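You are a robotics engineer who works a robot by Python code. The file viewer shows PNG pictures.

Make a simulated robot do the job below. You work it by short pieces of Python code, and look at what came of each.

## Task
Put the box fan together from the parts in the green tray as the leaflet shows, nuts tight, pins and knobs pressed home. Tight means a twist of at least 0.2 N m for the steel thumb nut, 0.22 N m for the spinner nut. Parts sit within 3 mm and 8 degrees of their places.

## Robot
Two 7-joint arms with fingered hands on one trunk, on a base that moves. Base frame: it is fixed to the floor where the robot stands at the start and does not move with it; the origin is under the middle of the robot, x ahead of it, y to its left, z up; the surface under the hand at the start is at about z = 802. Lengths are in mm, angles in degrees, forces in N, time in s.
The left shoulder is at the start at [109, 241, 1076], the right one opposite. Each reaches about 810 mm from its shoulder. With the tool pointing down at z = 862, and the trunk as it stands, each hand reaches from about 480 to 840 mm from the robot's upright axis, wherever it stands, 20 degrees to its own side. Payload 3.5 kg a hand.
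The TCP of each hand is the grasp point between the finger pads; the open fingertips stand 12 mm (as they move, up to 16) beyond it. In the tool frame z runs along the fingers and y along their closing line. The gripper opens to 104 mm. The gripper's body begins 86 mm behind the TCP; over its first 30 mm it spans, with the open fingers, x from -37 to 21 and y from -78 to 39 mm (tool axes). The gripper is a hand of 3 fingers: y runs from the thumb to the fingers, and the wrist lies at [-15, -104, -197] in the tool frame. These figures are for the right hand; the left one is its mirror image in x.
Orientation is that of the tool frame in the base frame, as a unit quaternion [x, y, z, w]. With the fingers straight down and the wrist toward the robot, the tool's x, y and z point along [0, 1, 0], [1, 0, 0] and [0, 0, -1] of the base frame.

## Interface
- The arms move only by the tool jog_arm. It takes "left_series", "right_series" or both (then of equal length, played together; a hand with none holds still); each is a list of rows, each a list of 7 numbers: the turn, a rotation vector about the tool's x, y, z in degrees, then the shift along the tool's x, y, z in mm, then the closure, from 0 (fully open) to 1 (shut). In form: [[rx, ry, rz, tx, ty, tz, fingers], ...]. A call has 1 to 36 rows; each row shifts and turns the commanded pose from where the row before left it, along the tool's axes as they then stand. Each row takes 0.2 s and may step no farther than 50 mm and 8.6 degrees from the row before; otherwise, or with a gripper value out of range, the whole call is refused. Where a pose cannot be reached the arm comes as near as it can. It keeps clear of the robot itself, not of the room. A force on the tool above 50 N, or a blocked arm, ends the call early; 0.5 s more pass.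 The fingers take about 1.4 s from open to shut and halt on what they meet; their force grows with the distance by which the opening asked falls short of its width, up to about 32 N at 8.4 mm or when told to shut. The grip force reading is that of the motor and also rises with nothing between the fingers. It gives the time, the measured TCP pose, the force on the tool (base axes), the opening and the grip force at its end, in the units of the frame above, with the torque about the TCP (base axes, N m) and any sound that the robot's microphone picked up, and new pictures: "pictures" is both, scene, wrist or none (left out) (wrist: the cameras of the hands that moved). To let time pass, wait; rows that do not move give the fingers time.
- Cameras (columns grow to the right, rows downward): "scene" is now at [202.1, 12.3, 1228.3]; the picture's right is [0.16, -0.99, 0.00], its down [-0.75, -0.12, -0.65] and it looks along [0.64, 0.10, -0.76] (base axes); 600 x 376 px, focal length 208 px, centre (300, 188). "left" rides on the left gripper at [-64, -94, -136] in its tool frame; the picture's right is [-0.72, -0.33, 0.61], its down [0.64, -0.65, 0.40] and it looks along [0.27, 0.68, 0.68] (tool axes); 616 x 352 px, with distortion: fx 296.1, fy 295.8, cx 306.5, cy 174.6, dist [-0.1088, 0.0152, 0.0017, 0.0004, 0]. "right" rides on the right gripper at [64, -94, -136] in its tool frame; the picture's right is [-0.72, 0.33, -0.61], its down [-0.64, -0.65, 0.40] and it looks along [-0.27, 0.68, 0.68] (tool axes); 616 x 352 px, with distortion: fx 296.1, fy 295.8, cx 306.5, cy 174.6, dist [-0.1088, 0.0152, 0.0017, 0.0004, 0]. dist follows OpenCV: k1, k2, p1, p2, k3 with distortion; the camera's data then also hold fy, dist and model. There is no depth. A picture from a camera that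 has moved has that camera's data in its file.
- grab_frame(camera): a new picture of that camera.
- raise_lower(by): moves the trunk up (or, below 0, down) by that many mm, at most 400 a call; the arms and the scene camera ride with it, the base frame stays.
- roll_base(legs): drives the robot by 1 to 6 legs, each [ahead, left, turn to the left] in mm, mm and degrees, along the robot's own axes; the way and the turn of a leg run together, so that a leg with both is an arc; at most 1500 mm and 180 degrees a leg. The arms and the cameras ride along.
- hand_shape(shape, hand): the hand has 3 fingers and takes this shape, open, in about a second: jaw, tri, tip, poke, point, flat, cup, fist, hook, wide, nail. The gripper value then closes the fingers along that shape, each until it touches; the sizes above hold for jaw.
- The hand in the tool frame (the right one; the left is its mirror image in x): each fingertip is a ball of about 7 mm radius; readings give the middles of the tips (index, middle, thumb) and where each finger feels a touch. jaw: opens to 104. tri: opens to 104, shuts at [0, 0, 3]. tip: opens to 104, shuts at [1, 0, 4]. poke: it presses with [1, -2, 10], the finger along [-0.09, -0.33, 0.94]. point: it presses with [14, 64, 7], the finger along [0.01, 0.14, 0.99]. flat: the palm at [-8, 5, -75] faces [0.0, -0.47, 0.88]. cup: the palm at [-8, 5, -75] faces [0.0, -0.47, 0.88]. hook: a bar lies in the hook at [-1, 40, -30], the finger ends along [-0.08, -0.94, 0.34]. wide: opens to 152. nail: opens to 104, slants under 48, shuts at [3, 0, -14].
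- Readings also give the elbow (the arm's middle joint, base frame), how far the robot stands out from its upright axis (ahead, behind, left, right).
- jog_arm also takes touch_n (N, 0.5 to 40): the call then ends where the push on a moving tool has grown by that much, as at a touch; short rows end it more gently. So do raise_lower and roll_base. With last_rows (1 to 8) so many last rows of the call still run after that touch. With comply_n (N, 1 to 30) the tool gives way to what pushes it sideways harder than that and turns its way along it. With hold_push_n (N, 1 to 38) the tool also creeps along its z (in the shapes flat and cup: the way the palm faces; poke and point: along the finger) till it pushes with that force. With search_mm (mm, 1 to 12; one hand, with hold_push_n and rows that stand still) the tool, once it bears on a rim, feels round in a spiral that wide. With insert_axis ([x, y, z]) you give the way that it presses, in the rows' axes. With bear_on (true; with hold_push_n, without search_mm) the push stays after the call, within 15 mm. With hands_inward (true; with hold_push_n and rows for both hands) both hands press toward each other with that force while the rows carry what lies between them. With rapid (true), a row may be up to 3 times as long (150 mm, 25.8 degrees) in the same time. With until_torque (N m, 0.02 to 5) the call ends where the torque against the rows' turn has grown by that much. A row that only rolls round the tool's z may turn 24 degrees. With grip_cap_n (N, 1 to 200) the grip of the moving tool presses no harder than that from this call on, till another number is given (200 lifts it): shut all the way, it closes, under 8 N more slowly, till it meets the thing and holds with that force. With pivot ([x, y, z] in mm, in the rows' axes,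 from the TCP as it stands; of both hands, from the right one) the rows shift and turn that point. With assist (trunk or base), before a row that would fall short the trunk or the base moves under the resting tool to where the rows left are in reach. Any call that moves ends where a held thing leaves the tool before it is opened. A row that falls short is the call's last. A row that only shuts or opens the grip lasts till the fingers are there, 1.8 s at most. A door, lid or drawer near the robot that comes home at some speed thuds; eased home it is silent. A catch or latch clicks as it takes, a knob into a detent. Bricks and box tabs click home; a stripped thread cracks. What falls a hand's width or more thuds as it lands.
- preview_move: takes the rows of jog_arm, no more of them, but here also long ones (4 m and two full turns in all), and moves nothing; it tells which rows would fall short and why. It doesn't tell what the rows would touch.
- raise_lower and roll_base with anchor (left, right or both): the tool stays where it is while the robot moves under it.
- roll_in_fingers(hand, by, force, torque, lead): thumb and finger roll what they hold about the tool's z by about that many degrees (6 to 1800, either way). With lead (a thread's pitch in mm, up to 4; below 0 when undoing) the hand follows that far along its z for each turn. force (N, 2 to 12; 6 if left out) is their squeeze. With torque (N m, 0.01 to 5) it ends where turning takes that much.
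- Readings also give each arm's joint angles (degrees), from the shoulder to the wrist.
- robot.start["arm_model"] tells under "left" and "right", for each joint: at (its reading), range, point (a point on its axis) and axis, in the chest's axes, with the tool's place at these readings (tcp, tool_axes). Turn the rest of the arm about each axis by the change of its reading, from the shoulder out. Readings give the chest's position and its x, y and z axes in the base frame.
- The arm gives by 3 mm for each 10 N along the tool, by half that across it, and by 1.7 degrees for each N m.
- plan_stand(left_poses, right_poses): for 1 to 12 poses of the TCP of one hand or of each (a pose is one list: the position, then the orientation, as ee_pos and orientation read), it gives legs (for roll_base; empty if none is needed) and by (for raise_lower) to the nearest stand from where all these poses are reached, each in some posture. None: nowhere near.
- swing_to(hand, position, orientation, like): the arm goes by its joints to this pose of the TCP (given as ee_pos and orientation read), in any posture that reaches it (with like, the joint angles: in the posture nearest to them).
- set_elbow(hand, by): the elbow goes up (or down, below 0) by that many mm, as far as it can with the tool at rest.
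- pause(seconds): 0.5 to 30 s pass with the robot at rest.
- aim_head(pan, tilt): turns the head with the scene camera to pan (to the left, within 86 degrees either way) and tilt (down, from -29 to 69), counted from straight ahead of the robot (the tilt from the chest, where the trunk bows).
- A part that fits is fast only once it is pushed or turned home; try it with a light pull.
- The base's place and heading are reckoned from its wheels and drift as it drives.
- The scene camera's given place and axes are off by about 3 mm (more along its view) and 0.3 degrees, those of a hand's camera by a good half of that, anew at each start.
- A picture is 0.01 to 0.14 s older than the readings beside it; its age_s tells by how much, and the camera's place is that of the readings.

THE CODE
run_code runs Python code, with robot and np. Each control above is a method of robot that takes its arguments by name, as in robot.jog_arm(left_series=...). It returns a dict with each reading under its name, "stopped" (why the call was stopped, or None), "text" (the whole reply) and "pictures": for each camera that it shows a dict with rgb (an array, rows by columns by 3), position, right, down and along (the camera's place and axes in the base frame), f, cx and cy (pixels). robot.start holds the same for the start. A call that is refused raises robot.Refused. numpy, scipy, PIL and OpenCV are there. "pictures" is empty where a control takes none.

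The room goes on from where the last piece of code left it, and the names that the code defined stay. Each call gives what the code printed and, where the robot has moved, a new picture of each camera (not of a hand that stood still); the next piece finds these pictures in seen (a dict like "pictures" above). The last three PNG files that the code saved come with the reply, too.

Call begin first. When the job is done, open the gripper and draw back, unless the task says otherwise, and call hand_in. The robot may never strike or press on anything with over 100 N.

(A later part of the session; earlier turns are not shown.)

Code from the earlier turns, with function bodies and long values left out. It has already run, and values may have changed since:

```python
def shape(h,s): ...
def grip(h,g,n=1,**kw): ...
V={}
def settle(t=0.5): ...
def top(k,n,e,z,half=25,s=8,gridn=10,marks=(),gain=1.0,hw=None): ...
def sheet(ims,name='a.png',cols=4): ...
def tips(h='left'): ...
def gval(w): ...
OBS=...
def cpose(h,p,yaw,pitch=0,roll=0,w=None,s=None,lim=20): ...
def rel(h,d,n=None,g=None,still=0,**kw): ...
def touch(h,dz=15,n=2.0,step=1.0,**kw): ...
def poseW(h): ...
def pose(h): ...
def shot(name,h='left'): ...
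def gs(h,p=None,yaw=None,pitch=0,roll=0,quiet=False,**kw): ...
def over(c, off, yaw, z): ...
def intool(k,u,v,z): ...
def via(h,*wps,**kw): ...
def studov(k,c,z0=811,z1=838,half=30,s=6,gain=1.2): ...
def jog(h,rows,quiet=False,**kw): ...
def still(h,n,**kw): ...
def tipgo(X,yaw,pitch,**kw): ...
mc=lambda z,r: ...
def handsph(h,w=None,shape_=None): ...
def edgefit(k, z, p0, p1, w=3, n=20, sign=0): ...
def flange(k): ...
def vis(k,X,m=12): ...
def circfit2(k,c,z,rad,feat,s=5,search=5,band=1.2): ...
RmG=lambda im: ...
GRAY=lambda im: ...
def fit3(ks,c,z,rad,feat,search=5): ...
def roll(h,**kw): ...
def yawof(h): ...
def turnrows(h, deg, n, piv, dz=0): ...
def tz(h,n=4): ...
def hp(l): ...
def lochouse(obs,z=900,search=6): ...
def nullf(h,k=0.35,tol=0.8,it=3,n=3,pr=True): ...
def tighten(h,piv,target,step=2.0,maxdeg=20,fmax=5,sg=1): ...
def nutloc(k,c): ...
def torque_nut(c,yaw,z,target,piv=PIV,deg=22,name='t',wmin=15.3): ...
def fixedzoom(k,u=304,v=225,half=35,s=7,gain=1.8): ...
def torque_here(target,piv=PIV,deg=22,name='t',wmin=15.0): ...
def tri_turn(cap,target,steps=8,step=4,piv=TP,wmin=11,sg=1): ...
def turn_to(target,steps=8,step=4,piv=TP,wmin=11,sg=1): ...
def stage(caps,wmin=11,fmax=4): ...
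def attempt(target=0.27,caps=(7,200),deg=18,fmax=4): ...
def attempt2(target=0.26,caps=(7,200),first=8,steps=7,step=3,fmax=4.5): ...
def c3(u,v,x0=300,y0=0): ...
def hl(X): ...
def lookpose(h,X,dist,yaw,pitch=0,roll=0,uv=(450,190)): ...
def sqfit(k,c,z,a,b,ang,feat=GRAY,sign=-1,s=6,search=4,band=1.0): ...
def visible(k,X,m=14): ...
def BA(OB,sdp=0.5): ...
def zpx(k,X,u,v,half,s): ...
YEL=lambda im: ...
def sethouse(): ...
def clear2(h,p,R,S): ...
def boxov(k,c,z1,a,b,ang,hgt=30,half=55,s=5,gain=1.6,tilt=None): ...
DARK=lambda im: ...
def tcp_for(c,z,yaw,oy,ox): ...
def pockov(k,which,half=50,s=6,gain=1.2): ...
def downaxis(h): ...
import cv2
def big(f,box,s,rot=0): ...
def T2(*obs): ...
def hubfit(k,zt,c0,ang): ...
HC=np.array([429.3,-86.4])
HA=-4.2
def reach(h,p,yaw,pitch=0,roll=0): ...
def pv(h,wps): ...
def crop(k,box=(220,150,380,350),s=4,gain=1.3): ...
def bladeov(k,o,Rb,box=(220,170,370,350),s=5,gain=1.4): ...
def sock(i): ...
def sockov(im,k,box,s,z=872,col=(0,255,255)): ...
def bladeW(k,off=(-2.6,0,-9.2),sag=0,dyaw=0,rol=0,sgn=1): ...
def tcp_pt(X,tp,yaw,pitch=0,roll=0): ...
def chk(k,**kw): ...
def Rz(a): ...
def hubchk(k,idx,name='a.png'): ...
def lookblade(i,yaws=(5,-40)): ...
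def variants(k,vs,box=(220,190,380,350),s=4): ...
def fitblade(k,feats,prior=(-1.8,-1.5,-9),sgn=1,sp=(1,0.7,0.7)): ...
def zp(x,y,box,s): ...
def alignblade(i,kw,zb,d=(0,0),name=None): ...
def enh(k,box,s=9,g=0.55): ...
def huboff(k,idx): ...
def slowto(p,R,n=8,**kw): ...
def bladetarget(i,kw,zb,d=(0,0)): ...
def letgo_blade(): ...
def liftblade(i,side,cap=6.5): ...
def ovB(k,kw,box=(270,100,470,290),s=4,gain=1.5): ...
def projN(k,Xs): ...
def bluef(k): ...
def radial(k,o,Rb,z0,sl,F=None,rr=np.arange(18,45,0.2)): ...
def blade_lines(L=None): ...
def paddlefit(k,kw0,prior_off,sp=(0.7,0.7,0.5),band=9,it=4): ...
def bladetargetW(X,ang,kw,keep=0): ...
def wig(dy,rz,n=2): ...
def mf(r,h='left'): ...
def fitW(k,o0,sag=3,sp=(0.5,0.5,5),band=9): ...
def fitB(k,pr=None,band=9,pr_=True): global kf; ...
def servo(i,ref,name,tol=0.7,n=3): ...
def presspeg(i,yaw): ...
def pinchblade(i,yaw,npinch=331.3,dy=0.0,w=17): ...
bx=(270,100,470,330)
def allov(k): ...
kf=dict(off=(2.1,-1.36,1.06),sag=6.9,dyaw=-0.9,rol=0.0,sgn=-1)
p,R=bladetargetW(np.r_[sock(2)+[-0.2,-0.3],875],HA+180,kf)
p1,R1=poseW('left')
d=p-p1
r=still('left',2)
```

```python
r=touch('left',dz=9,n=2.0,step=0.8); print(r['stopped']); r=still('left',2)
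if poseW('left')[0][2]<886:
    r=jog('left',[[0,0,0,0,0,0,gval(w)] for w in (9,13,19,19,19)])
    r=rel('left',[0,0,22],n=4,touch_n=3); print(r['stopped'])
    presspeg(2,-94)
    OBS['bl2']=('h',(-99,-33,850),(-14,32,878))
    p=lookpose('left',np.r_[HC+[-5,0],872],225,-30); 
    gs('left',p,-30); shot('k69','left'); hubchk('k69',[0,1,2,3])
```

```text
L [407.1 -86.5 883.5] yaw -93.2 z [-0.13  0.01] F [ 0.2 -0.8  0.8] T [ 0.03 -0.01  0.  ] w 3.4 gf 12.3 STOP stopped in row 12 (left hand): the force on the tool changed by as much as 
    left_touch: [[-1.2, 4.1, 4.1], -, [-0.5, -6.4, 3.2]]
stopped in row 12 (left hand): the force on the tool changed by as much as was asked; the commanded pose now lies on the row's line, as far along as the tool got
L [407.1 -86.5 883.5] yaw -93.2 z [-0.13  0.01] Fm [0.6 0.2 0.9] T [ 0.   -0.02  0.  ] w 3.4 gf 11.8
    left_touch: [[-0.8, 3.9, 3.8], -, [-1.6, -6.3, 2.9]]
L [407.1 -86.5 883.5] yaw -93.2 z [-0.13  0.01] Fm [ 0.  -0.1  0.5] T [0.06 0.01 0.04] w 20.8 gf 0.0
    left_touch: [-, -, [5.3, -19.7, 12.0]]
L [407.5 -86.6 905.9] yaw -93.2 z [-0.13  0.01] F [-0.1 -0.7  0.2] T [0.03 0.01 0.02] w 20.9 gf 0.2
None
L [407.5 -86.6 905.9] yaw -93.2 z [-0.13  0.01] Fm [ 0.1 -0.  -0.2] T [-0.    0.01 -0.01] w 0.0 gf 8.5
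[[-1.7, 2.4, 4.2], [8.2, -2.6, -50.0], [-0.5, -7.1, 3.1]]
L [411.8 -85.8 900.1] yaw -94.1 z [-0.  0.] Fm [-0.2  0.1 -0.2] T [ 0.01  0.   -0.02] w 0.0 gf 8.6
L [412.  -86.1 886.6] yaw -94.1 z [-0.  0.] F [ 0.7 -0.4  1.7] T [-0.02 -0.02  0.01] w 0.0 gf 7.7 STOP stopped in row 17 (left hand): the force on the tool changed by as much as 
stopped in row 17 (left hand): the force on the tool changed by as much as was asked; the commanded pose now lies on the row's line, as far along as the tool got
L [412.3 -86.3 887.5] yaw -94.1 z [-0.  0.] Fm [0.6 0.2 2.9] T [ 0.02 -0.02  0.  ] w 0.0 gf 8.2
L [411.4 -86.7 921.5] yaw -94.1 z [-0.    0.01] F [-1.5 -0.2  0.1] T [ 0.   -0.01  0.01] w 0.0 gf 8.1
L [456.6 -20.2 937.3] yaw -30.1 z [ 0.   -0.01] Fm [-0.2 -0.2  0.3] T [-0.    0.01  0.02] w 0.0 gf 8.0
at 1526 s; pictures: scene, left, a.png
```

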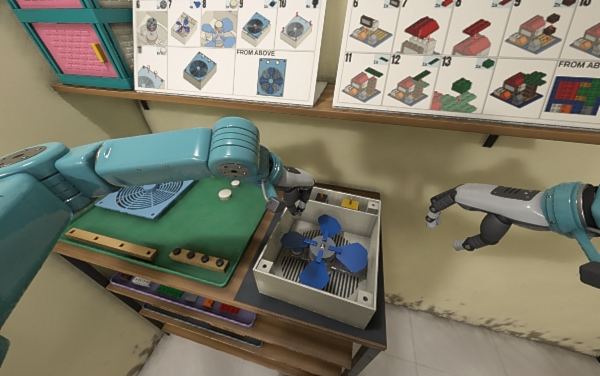

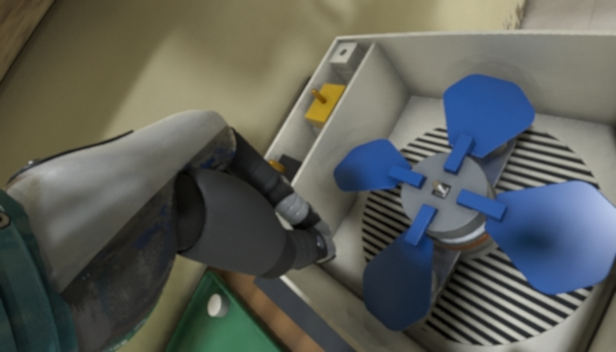

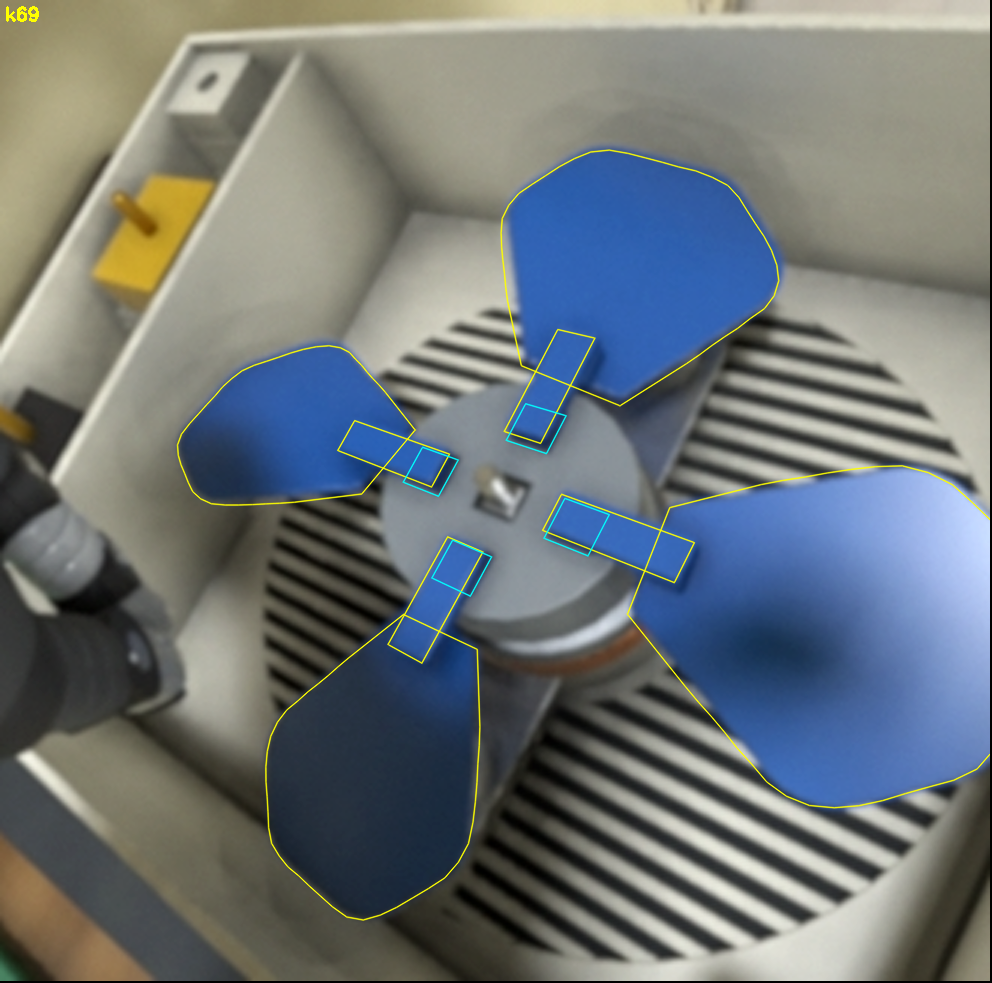

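```python
via('left',([470,100,945],-10,0,0),([520,280,900],0,0,0))
XS=np.array([583,270,820.])
for nm,yaw,d in (('sp1',15,195),('sp2',-15,190),('sp3',45,195)):
    p=lookpose('left',XS,d,yaw); print(p)
    try:
        gs('left',p,yaw); shot(nm,'left')
    except RuntimeError as e: print(e)
sheet([top(k,583,270,820,half=32,s=8,gain=1.0) for k in ('sp1','sp2','sp3') if k in V],'a.png',3)
```

```text
L [519.7 280.6 899.2] yaw -0.4 z [0. 0.] Fm [-0.   0.1 -0.3] T [ 0.05 -0.02 -0.01] w 0.0 gf 7.9
[572.11 342.24 858.75]
L [571.7 342.4 857.7] yaw 15.1 z [0. 0.] Fm [ 0.1 -0.1 -0.2] T [-0.05  0.    0.01] w 0.0 gf 8.2
[611.77 337.23 854.27]
L [613.  337.  854.8] yaw -15.0 z [-0.   -0.01] Fm [ 0.2  0.1 -0.2] T [ 0.   -0.01 -0.01] w 0.0 gf 8.1
[537.45 327.12 858.75]
L [538.3 328.5 858.6] yaw 45.1 z [0.01 0.  ] Fm [-0.  -0.2  0.1] T [0.01 0.01 0.02] w 0.0 gf 8.5
at 1537 s; pictures: scene, left, a.png
```

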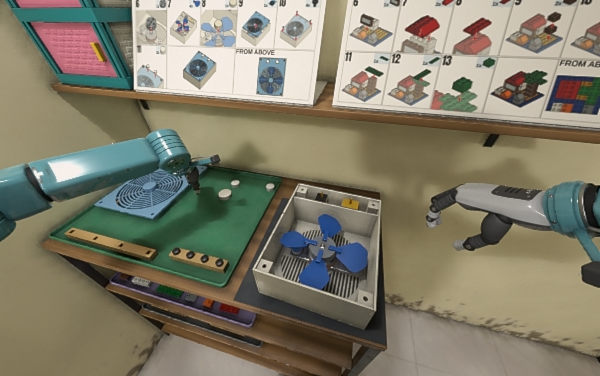

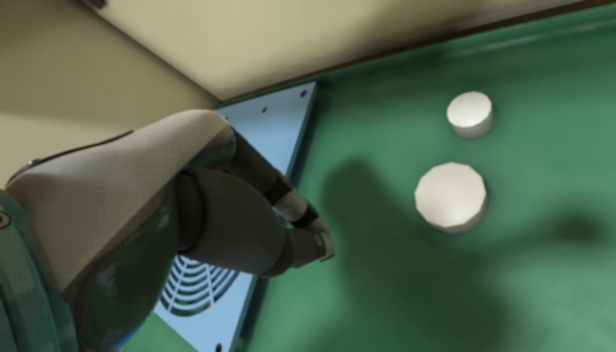

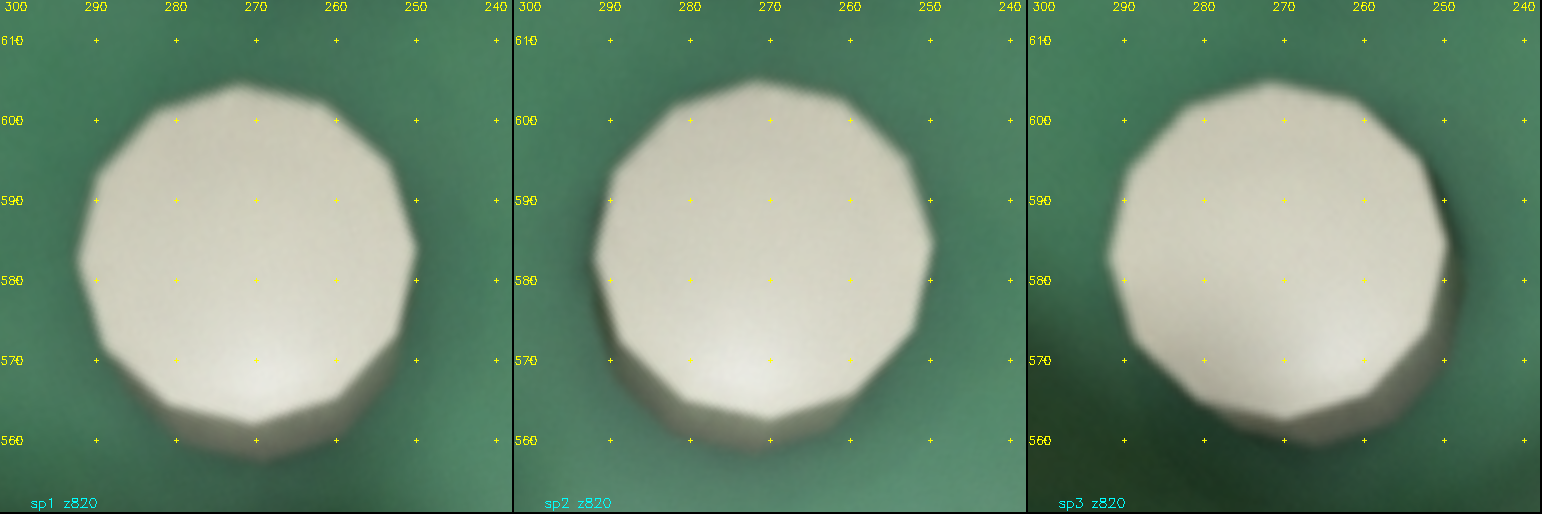

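```python
SP=np.array([583.5,270.9]); OBS['spin']=('c',583.5,270.9,21.2,820)
YS=47.4
gs('left',[*SP,870],YS,quiet=True)
shape('left','tri'); r=grip('left',gval(56),grip_cap_n=7)
print(cpose('left',[*SP,816.5],YS,w=56,s='tri'))
gs('left',[*SP,835],YS,minc=2); print(tips())
gs('left',[*SP,816.8],YS,minc=1,touch_n=2.5); print(tips())
r=grip('left',1,grip_cap_n=6); r=still('left',2)
r=grip('left',1,grip_cap_n=12); r=still('left',3); print(tips())
shot('sp4','left')
```

```text
L [583.3 270.2 870.5] yaw 47.2 z [-0.   -0.01] Fm [-0.1  0.  -0.1] T [-0.01  0.02  0.03] w 56.9 gf 0.1
{'spin': 6.8}
L [583.9 270.3 835.3] yaw 47.7 z [0.   0.01] Fm [0.3 0.1 0.2] T [-0.    0.02  0.01] w 57.2 gf 0.2
[[612.66 291.29 831.54]
 [600.55 301.76 831.23]
 [559.77 243.81 831.83]]
L [583.2 270.9 816.6] yaw 47.2 z [ 0. -0.] Fm [-0.1  0.2 -0.1] T [ 0.02  0.   -0.01] w 57.2 gf 0.1
[[612.25 291.6  812.81]
 [600.24 302.17 812.35]
 [558.94 244.6  813.36]]
L [583.2 270.9 816.6] yaw 47.3 z [0. 0.] Fm [-0.  -0.1  0.1] T [-0.01 -0.   -0.03] w 34.7 gf 5.8
    left_touch: [[-6.2, 19.4, 4.4], [9.0, 18.2, 3.1], [0.3, -21.1, 1.4]]
L [583.2 270.9 816.6] yaw 47.3 z [0. 0.] Fm [0.2 0.2 0.3] T [-0.    0.02 -0.04] w 33.6 gf 5.8
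    left_touch: [[-6.3, 18.5, 4.1], [8.1, 16.7, 3.7], [0.3, -21.7, 1.1]]
L [583.2 270.9 816.6] yaw 47.1 z [ 0. -0.] Fm [-0.1  0.  -0.1] T [0.02 0.02 0.  ] w 32.9 gf 12.0
    left_touch: [[-5.9, 17.3, 3.9], [8.1, 18.0, 3.5], [0.0, -20.6, 1.7]]
L [583.2 270.9 816.6] yaw 47.1 z [ 0. -0.] Fm [0.  0.1 0.1] T [-0.01 -0.    0.02] w 32.9 gf 12.5
    left_touch: [[-6.1, 18.0, 3.8], [8.1, 18.0, 3.2], [-0.6, -21.0, 1.2]]
[[604.69 280.72 812.79]
 [592.8  292.45 812.03]
 [565.48 251.9  814.37]]
at 1550 s; pictures: scene, left
```

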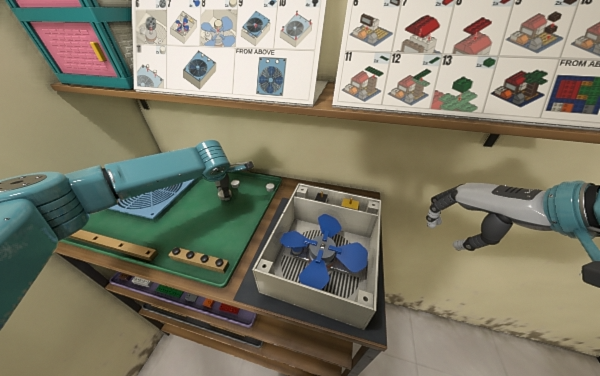

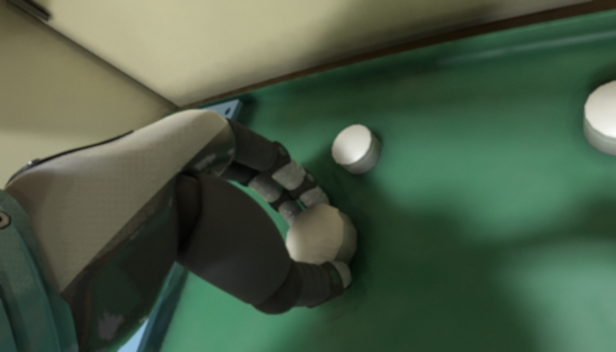

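```python
OBS.pop('spin',None)
r=rel('left',[0,0,24],n=4,still=3); shot('sp5','left')
def polyov(k,c,R3,rad,hgt,n=12,a0=0,box=(270,180,380,290),s=8,gain=1.5):
    im=crop(k,box,s,gain).copy()
    t=np.radians(a0+np.arange(n+1)*360/n)
    for dz,col in ((0,(255,255,0)),(-hgt,(0,255,255))):
        q=projN(k,c+np.c_[rad*np.cos(t),rad*np.sin(t),dz+0*t]@R3.T); q=((q-np.array(box[:2])+0.5)*s-0.5)
        cv2.polylines(im,[np.round(q*8).astype(np.int32)],False,col,1,cv2.LINE_AA,3)
    return im
p4=V['sp4']['tcp'][0]; p5=V['sp5']['tcp'][0]
c4=np.r_[SP,819.5]
sheet([polyov('sp4',c4,np.eye(3),21.2,14.5,a0=2.4),polyov('sp5',c4+p5-p4,np.eye(3),21.2,14.5,a0=2.4)],'a.png',2)
```

```text
L [583.3 271.  840.2] yaw 47.2 z [ 0. -0.] Fm [ 0.3  0.2 -0.1] T [0.01 0.02 0.05] w 32.9 gf 11.7
    left_touch: [[-6.0, 18.2, 3.9], [7.9, 17.4, 3.1], [0.1, -21.6, 0.5]]
at 1552 s; pictures: scene, left, a.png
```

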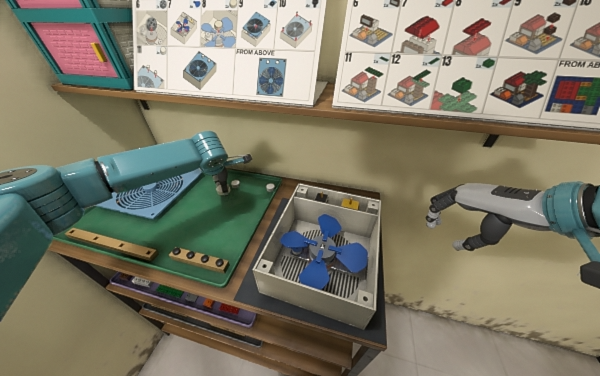

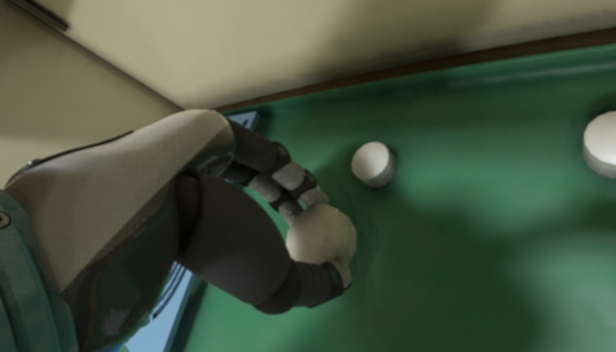

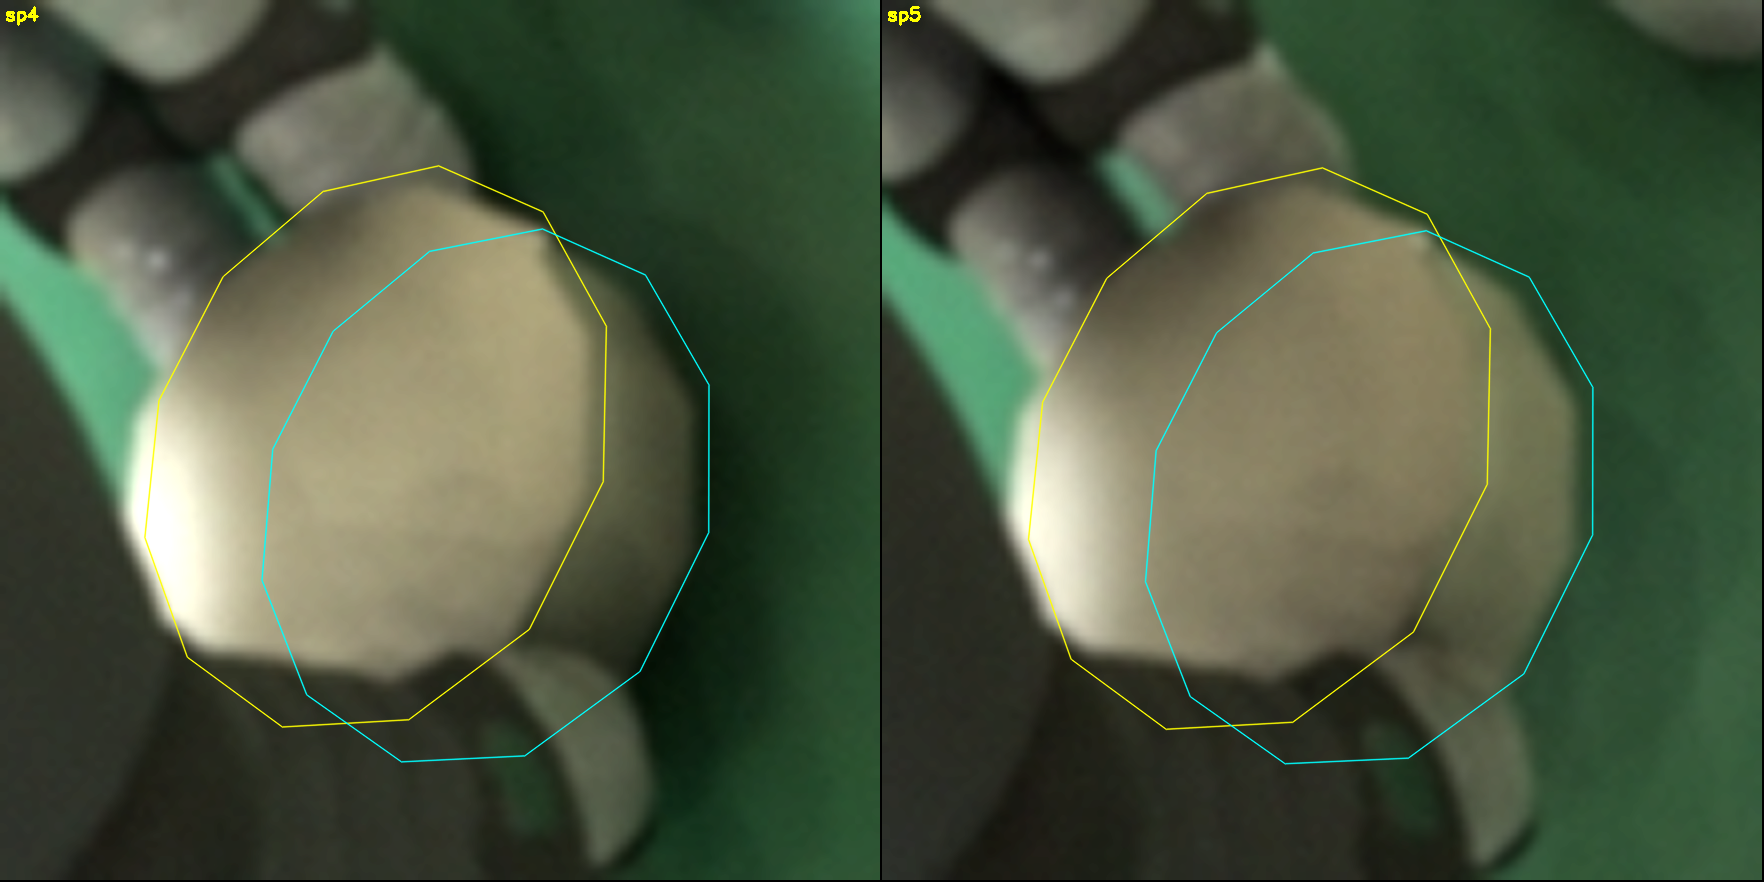

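```python
PV=(1.3,-0.3)
via('left',([540,260,900],45,0,0),([470,120,945],45,0,0),([430,-80,945],45,0,0))
p=over([429.1,-86.8],PV,45,935); gs('left',p,45)
shot('sp6','left')
def shaftov(k,c):
    im=enh(k,(330,220,430,310),9,0.9) 
    for z in (872,883.5):
        u=projN(k,[np.r_[c,z]])[0]; cv2.drawMarker(im,(int((u[0]-330+0.5)*9),int((u[1]-220+0.5)*9)),(0,255,0),0,14)
    return im
sheet([shaftov('sp6',[429.1,-86.8]),top('sp6',429.1,-86.8,872,half=40,s=9,gain=1.5,marks=[(429.1,-86.8)])],'a.png',2)
```

```text
L [428.8 -79.5 942.8] yaw 45.2 z [ 0. -0.] Fm [ 0.  -0.  -0.2] T [-0.02 -0.    0.01] w 32.1 gf 12.4
    left_touch: [[-6.4, 18.3, 3.2], [7.5, 16.3, 3.6], [0.5, -21.4, 0.6]]
L [430.5 -87.9 934.7] yaw 45.2 z [ 0. -0.] Fm [-0.1  0.1 -0.3] T [ 0.02  0.04 -0.01] w 32.1 gf 12.0
    left_touch: [[-7.7, 17.4, 3.8], [7.8, 17.4, 2.7], [0.4, -20.9, 1.0]]
at 1558 s; pictures: scene, left, a.png
```

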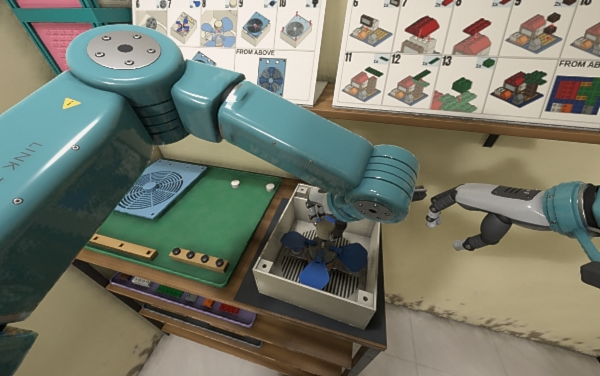

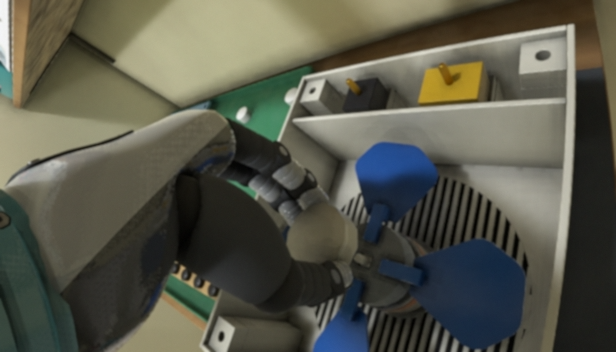

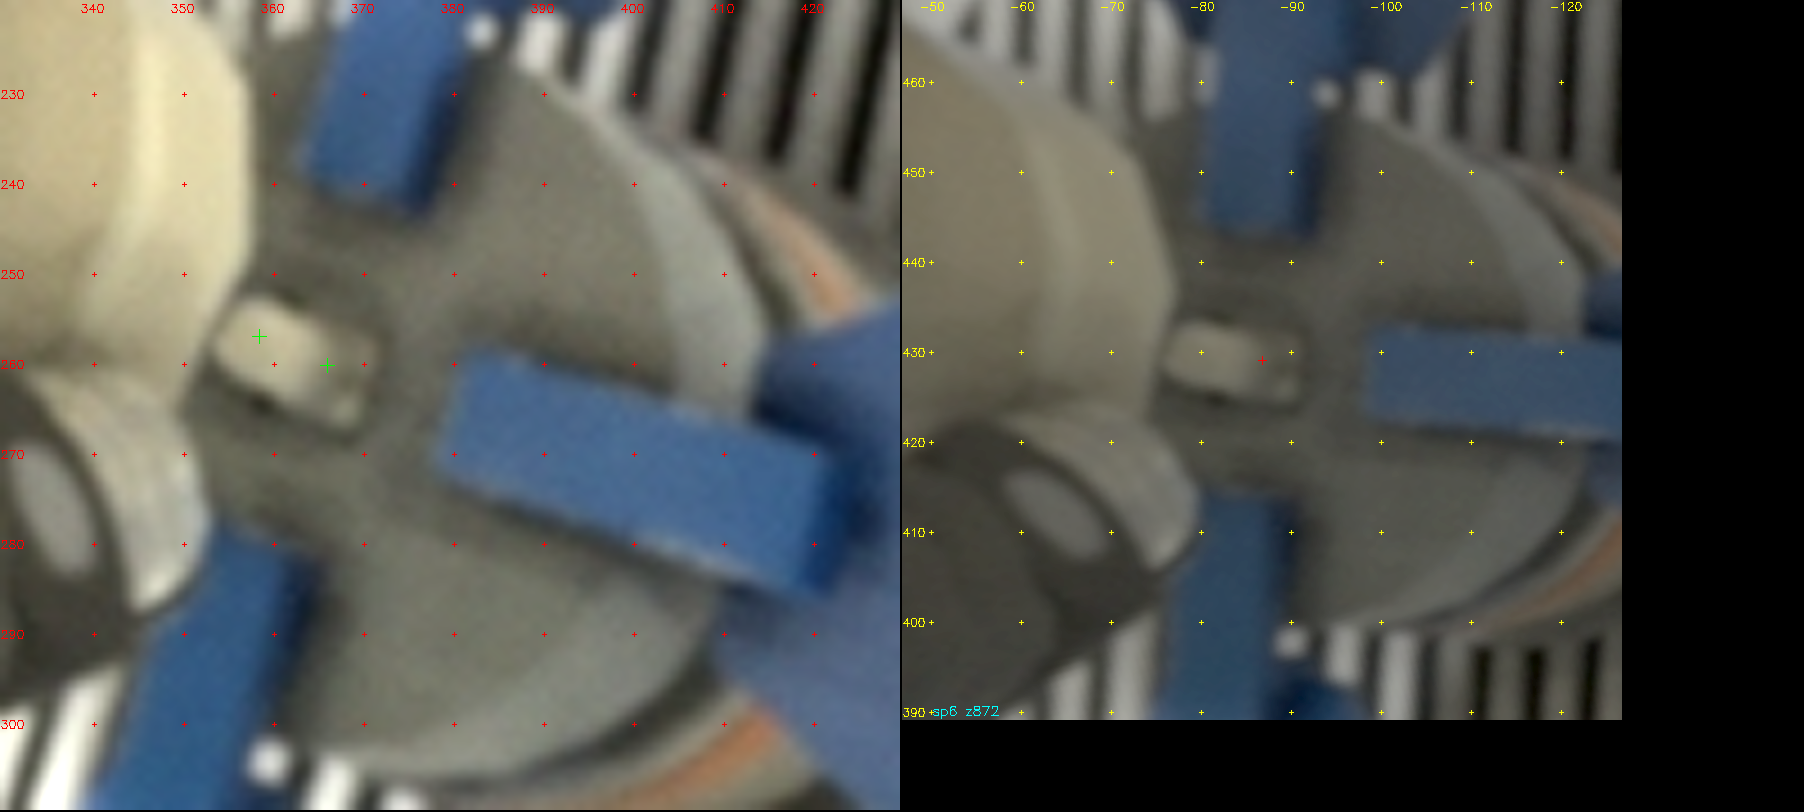

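```python
SHC=np.array([428.8,-86.1])
p=over(SHC,PV,45,901); gs('left',p,45,ignore=('shaft','hubm','bl0','bl1','bl2','bl3'))
r=touch('left',dz=13,n=1.8,step=0.7); print(r['stopped'])
r=still('left',3); print('nut bottom',poseW('left')[0][2]-12.6)
shot('sp7','left')
```

```text
L [430.4 -86.3 901.2] yaw 44.7 z [-0.01 -0.  ] Fm [ 0.   0.4 -0.4] T [ 0.   -0.01 -0.04] w 30.8 gf 11.6
    left_touch: [[-7.2, 17.6, 4.5], [8.0, 17.6, 3.8], [0.2, -20.9, 0.5]]
L [430.5 -86.5 891.8] yaw 44.7 z [-0. -0.] F [ 1.  -0.  -1.1] T [ 0.09 -0.12  0.  ] w 31.9 gf 12.3 STOP stopped in row 18 (left hand): the force on the tool changed by as much as 
    left_touch: [[-5.7, 17.7, 4.2], [8.2, 18.1, 3.0], [-0.3, -21.2, 1.2]]
stopped in row 18 (left hand): the force on the tool changed by as much as was asked; the commanded pose now lies on the row's line, as far along as the tool got
L [430.5 -86.5 891.8] yaw 44.7 z [-0. -0.] Fm [ 0.4 -0.3  0. ] T [ 0.09 -0.12  0.  ] w 31.9 gf 11.8
    left_touch: [[-5.2, 17.8, 3.2], [8.1, 17.0, 2.9], [0.1, -21.7, 1.5]]
nut bottom 879.1999999999999
at 1565 s; pictures: scene, left
```

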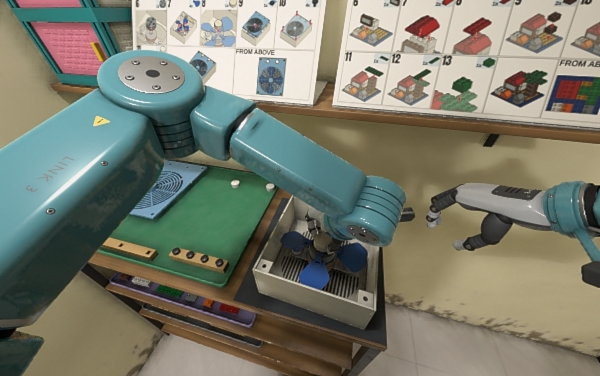

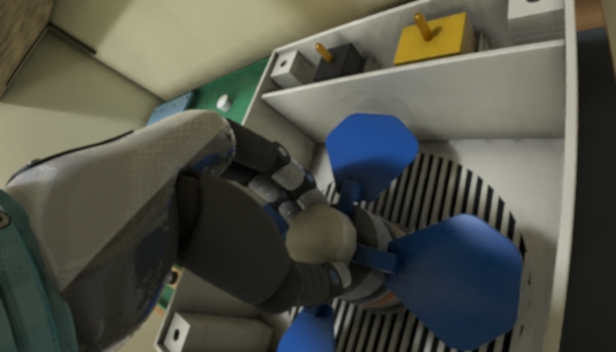

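```python
print(tz('left'))
r=jog('left',turnrows('left',45,6,PV,dz=0.15),until_torque=0.15); print(r['stopped']); print(tz('left'))
r=jog('left',turnrows('left',45,6,PV,dz=0.15),until_torque=0.15); print(r['stopped']); print(tz('left'))
r=rel('left',[0,0,0.8],n=2,still=3)
r=rel('left',[0,0,-0.8],n=2,still=3)
```

```text
[ 0.1  -0.11 -0.01  0.09 -0.11  0.03]
L [429.2 -87.4 891.6] yaw -0.4 z [-0.01 -0.01] F [ 1.9  0.7 -3.2] T [ 0.02 -0.14  0.06] w 32.2 gf 11.9
    left_touch: [[-5.9, 18.2, 4.2], [7.0, 18.3, 4.0], [-0.8, -20.9, 0.7]]
None
[-0.01 -0.12  0.    0.93  1.23 -3.2 ]
L [428.7 -87.3 891.5] yaw -45.2 z [-0. -0.] F [-0.3 -2.5 -1.1] T [-0.01 -0.05  0.03] w 30.7 gf 12.5
    left_touch: [[-6.0, 18.3, 4.3], [6.3, 17.8, 3.8], [-0.5, -20.7, 0.9]]
None
[-0.03 -0.06  0.02 -0.53 -1.85 -1.02]
L [428.7 -87.3 892.3] yaw -45.2 z [-0.01 -0.01] Fm [ 0.1 -3.3 -2.4] T [-0.08 -0.07  0.03] w 30.8 gf 12.2
    left_touch: [[-6.4, 17.9, 3.9], [6.9, 18.8, 3.6], [-0.3, -20.7, 2.0]]
L [428.7 -87.3 891.5] yaw -45.2 z [-0.01 -0.01] Fm [-0.  -2.4 -2.2] T [-0.07 -0.05  0.05] w 30.7 gf 11.7
    left_touch: [[-6.6, 18.0, 3.6], [7.6, 16.6, 4.1], [1.1, -20.5, 0.9]]
at 1574 s; pictures: scene, left
```

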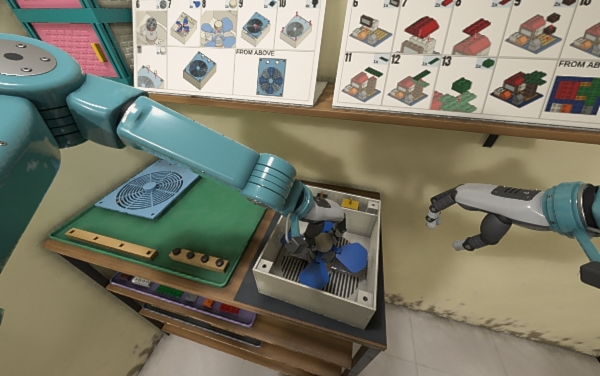

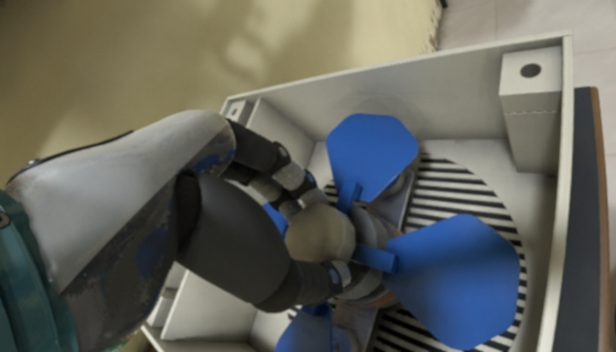

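```python
IGN=('shaft','hubm','bl0','bl1','bl2','bl3','motor')
r=jog('left',[[0,0,0,0,0,0,gval(w)] for w in (38,44,52,54,54)])
r=rel('left',[0,0,22],n=3,touch_n=3)
shape('left','tip'); r=grip('left',gval(52),grip_cap_n=200)
shot('sp8','left')
p=over(SHC+[0,-0.5],(0,-0.6),-45,893); gs('left',p,-45,ignore=IGN,touch_n=3)
r=roll('left',by=360,force=6,lead=1.25,torque=0.12)
print(r['text'][:600])
shot('sp9','left')
```

```text
L [428.5 -87.  891.8] yaw -45.2 z [-0.01 -0.  ] Fm [ 0.2 -0.6 -0.4] T [ 0.02  0.01 -0.04] w 53.1 gf 0.1
L [428.3 -87.4 913.8] yaw -45.2 z [-0.01 -0.  ] F [ 0.3 -0.3  0.1] T [-0.    0.03 -0.01] w 53.1 gf 0.1
L [428.3 -87.4 913.8] yaw -45.2 z [-0.01 -0.  ] Fm [0.1 0.2 0.2] T [ 0.    0.   -0.02] w 52.2 gf 0.1
L [429.7 -87.4 892.5] yaw -45.1 z [0. 0.] Fm [ 0.2 -0.2  0. ] T [ 0.02 -0.01  0.05] w 52.0 gf 0.0
L [430.4 -87.3 890.9] yaw -45.1 z [0. 0.] Fm [ 0.5 -0.3  0. ] T [ 0.04 -0.01 -0.01] w 43.7 gf 0.1
    fingers rolled: 358.0 | strokes: 12
time_s: 1609.0
left_ee_pos: [413.6, -151.2, 890.9]
left_orientation: [0.95, 0.311, 0.001, 0.0]
left_contact_force: [0.1, 0.7, -0.1]
left_mean force: [0.44, -0.42, 0.04]
left_wrist_torque: [0.04, -0.02, -0.01]
left_grip_width: 43.7
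left_grip_force: 0.1
left_shape: tip
left_fingertips: [[0.0, 28.0, 3.5], [8.6, -3.5, -50.1], [-0.3, -32.2, 3.1]]
left_joint angles: [124.4, 30.6, -122.5, 120.7, 60.9, -38.1, 61.9]
left_elbow: [340.8, 195.5, 1210.9]
right_ee_pos: [389.1, -362.6, 980.6]
right_orientation: [0.45, 0.889, 0.078, 0.04]
right_contact_force: [0.7, -0.4, -0.7]
right_mean force: [0.06, 0.08, -
at 1609 s; pictures: scene, left
```

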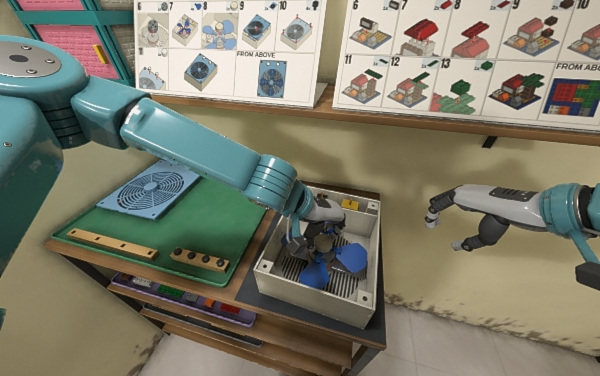

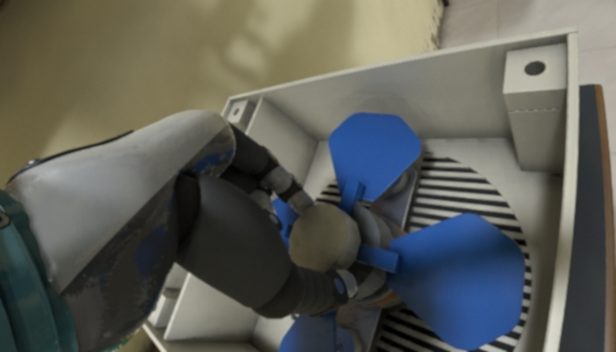

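```python
r=roll('left',by=540,force=6,lead=1.0,torque=0.12)
print([l for l in r['text'].split('\n') if not l.startswith(('left_','right_'))][:6])
shot('sp10','left')
sheet([crop(k,(270,180,410,310),4,1.6) for k in ('sp7','sp9','sp10')],'a.png',3)
```

```text
L [430.4 -87.1 890.6] yaw -45.1 z [0. 0.] Fm [-0.4  0.5  0.1] T [-0.01  0.03 -0.01] w 44.3 gf 0.0
    fingers rolled: 538.0 | strokes: 17
['time_s: 1645.2', 'trunk travel left (down, up): [-219.0, 535.0]', 'robot x, y, heading: [-58.8, -125.9, -8.6]', 'stands out: [534.0, 240.0, 445.0, 566.0]', 'chest position: [11.0, -133.7, 1124.3]', 'chest axes: [[0.9682, -0.1476, -0.2018], [0.1507, 0.9886, 0.0], [0.1995, -0.0304, 0.9794]]']
at 1645 s; pictures: scene, a.png
```

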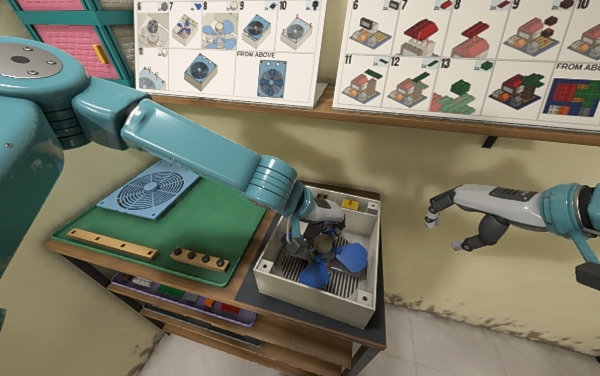

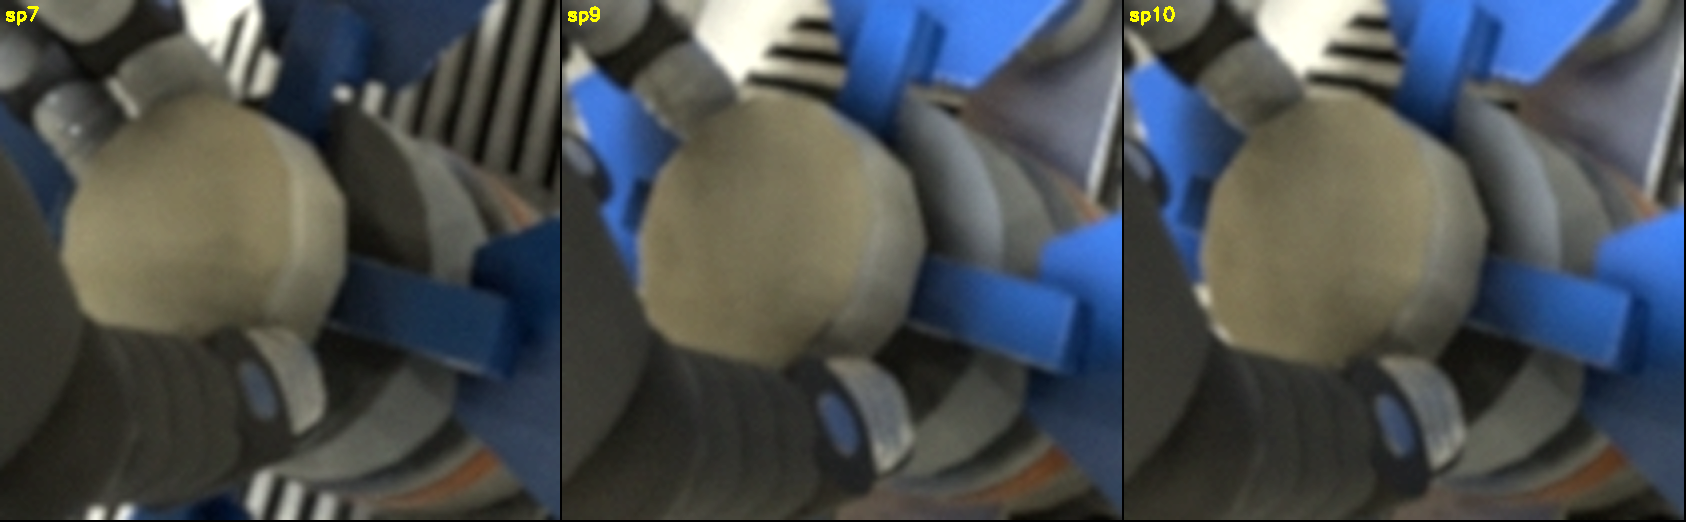

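```python
r=grip('left',gval(54)); r=rel('left',[0,0,30],n=3,touch_n=3)
OBS['spinm']=('c',429,-86.5,21.2,892)
p=lookpose('left',np.r_[SHC,885],200,-50); gs('left',p,-50); shot('sp11','left')
p=lookpose('left',np.r_[SHC,885],200,10); gs('left',p,10); shot('sp12','left')
sheet([top(k,429,-86.5,891,half=36,s=9,gain=1.2) for k in ('sp11','sp12')],'a.png',2)
```

```text
L [430.5 -86.7 890.6] yaw -45.1 z [0. 0.] Fm [-0.1 -0.   0. ] T [-0.01 -0.04  0.  ] w 52.4 gf 0.0
L [430.1 -87.2 920.5] yaw -45.1 z [0. 0.] F [0.1 0.2 0.2] T [-0.01 -0.01  0.03] w 52.4 gf 0.0
L [488.4 -44.3 927.6] yaw -49.8 z [ 0. -0.] Fm [-0.   0.1  0.3] T [-0.01  0.03  0.01] w 52.4 gf 0.0
L [421.5 -12.4 929.4] yaw 9.8 z [0. 0.] Fm [ 0.1 -0.3  0.4] T [0.02 0.01 0.02] w 52.4 gf 0.1
at 1652 s; pictures: scene, left, a.png
```

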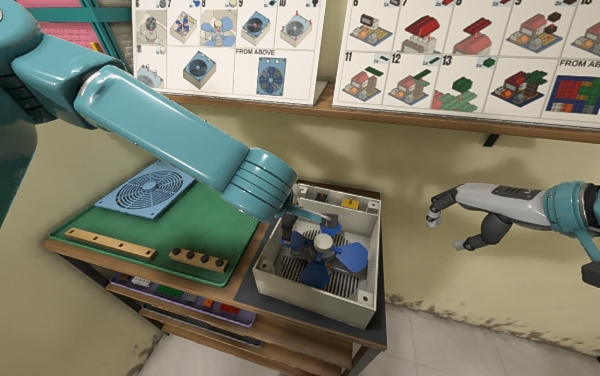

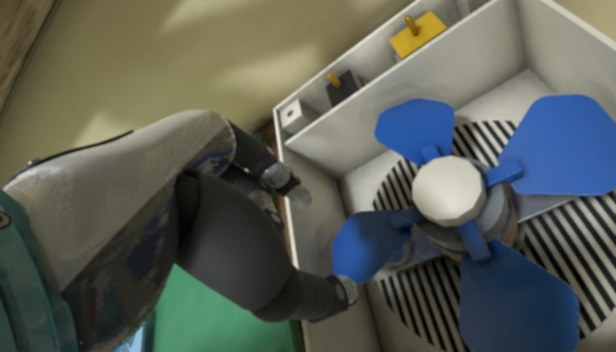

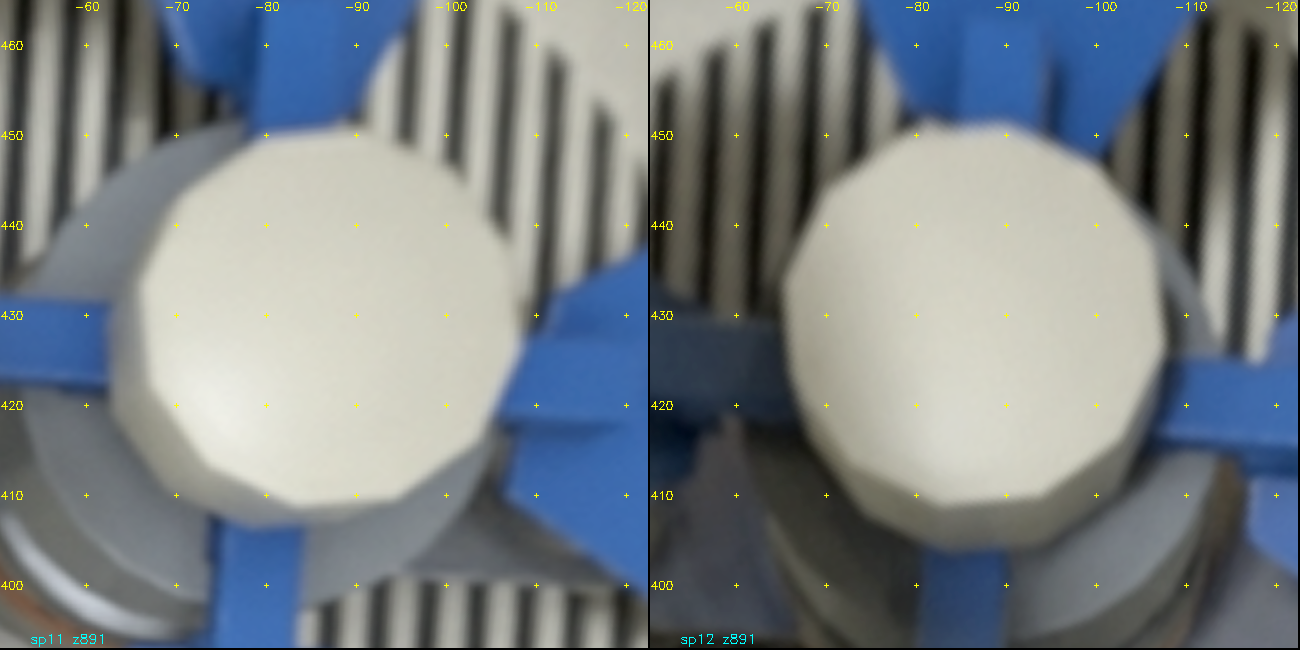

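```python
SHC=np.array([429.6,-86.8])
IGN=IGN+('spinm',)
gs('left',[*SHC,925],-23,quiet=True)
shape('left','tri'); r=grip('left',gval(54),grip_cap_n=7)
PV=(0.8,-0.8)
p=over(SHC,PV,-23,889.6); gs('left',p+[0,0,15],-23,ignore=IGN,quiet=True); gs('left',p,-23,ignore=IGN,touch_n=3)
r=grip('left',1,grip_cap_n=7); r=still('left',2)
nullf('left')
r=grip('left',1,grip_cap_n=14); r=still('left',1)
r=grip('left',1,grip_cap_n=24); r=still('left',2)
nullf('left'); print(tz('left'))
```

```text
L [429.7 -87.3 924. ] yaw -22.7 z [-0.  0.] Fm [0.1 0.1 0.2] T [-0.03  0.02  0.  ] w 51.4 gf 0.1
L [430.5 -87.7 889.6] yaw -23.3 z [-0. -0.] Fm [ 0.1 -0.2  0.3] T [0.02 0.   0.02] w 54.1 gf 0.0
L [430.5 -87.6 889.7] yaw -22.8 z [0. 0.] Fm [ 0.  -0.  -0.1] T [-0.04 -0.01  0.  ] w 35.2 gf 6.3
    left_touch: [[-4.8, 17.2, 2.9], [8.2, 18.0, 2.4], [1.2, -22.9, 1.3]]
L [430.5 -87.6 889.7] yaw -22.8 z [0. 0.] Fm [-0.2 -0.7  0.2] T [-0.02 -0.01 -0.04] w 34.2 gf 6.8
    left_touch: [[-5.2, 18.3, 3.4], [8.0, 17.6, 1.9], [1.3, -22.9, 0.8]]
   null [-0.01 -0.01 -0.03 -0.1  -0.92  0.13] 34.2 7.1
   null [-0.01 -0.01 -0.02 -0.22 -0.57  0.17] 34.2 6.8
L [430.4 -87.9 889.7] yaw -22.8 z [0. 0.] Fm [-0.3 -1.1  0.5] T [-0.07 -0.07  0.  ] w 33.0 gf 14.2
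    left_touch: [[-5.7, 17.2, 3.3], [8.6, 18.5, 2.6], [0.7, -23.2, -0.3]]
L [430.4 -87.9 889.7] yaw -22.8 z [ 0. -0.] Fm [-0.4 -0.9 -0.3] T [-0.01 -0.08  0.  ] w 32.7 gf 13.8
    left_touch: [[-7.2, 16.6, 2.8], [8.3, 17.9, 2.2], [1.8, -22.8, 0.0]]
L [430.4 -87.9 889.7] yaw -22.8 z [ 0. -0.] Fm [-0.7 -1.5  0.2] T [-0.02 -0.12 -0.07] w 29.3 gf 24.4
    left_touch: [[-7.8, 15.8, 3.3], [9.3, 16.9, 3.5], [0.1, -22.3, 0.1]]
L [430.4 -87.9 889.7] yaw -22.8 z [ 0. -0.] Fm [-1.2 -1.9 -0.1] T [-0.08 -0.14  0.04] w 28.7 gf 24.1
    left_touch: [[-6.4, 16.0, 4.5], [9.3, 16.8, 2.3], [-0.1, -22.6, -0.4]]
   null [-0.06 -0.14 -0.02 -1.65 -2.    0.67] 28.7 24.4
   null [-0.05 -0.12 -0.03 -0.69 -1.02  0.03] 28.8 24.3
   null [-0.08 -0.15  0.    1.59  0.61  0.33] 28.0 23.9
[-0.08 -0.16  0.03  1.67  0.18 -0.2 ]
at 1672 s; pictures: scene, left
```

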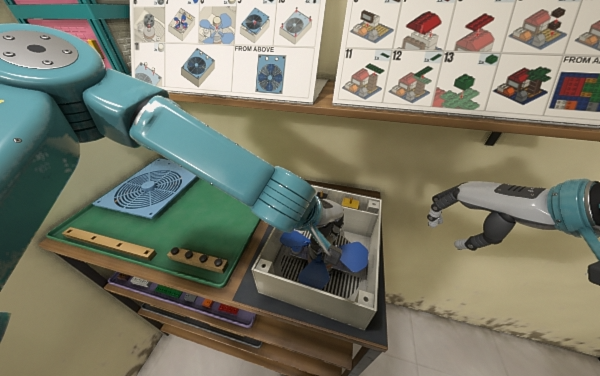

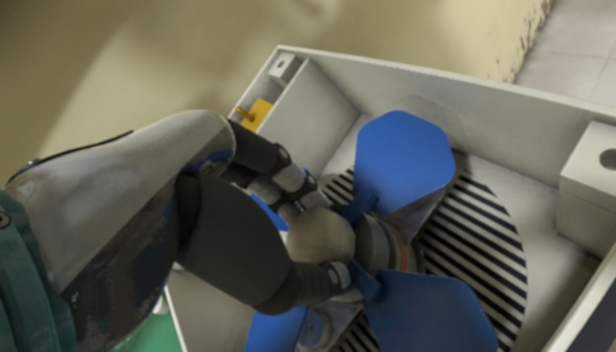

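```python
PV=(0.8,-2.3)
shot('sp13','left')
for j in range(10):
    r=jog('left',turnrows('left',3,2,PV),quiet=True,until_torque=0.3)
    t=tz('left',4); print(j,round(yawof('left'),1),t,r['left_grip_width'],r['stopped'])
    if t[2]>=0.26 or np.hypot(t[3],t[4])>5: break
shot('sp14','left')
sheet([crop(k,(270,180,410,310),5,1.6) for k in ('sp13','sp14')],'a.png',3)
```

```text
0 -25.9 [-0.07 -0.16  0.03 -1.    0.25 -0.42] 28.2 None
1 -28.8 [-0.08 -0.11  0.04 -1.46 -1.23 -0.6 ] 28.2 None
2 -31.8 [-0.09 -0.12  0.06 -3.03 -0.18 -0.62] 28.1 None
3 -34.8 [-0.11 -0.15  0.06 -1.54 -0.69 -0.35] 28.2 None
4 -37.8 [-0.13 -0.13  0.04 -2.49  1.57 -0.4 ] 28.2 None
5 -40.9 [-0.09 -0.09  0.06 -3.19 -0.49 -0.13] 28.2 None
6 -43.8 [-0.13 -0.09  0.05 -2.47 -1.19 -1.42] 28.2 None
7 -46.8 [-0.11 -0.08  0.05 -3.51  2.6  -0.35] 28.6 None
8 -49.8 [-0.1  -0.09  0.05 -3.97  0.99 -0.02] 28.3 None
9 -53.1 [-0.14 -0.1   0.   -3.58  1.76 -0.23] 27.6 None
at 1691 s; pictures: scene, left, a.png
```

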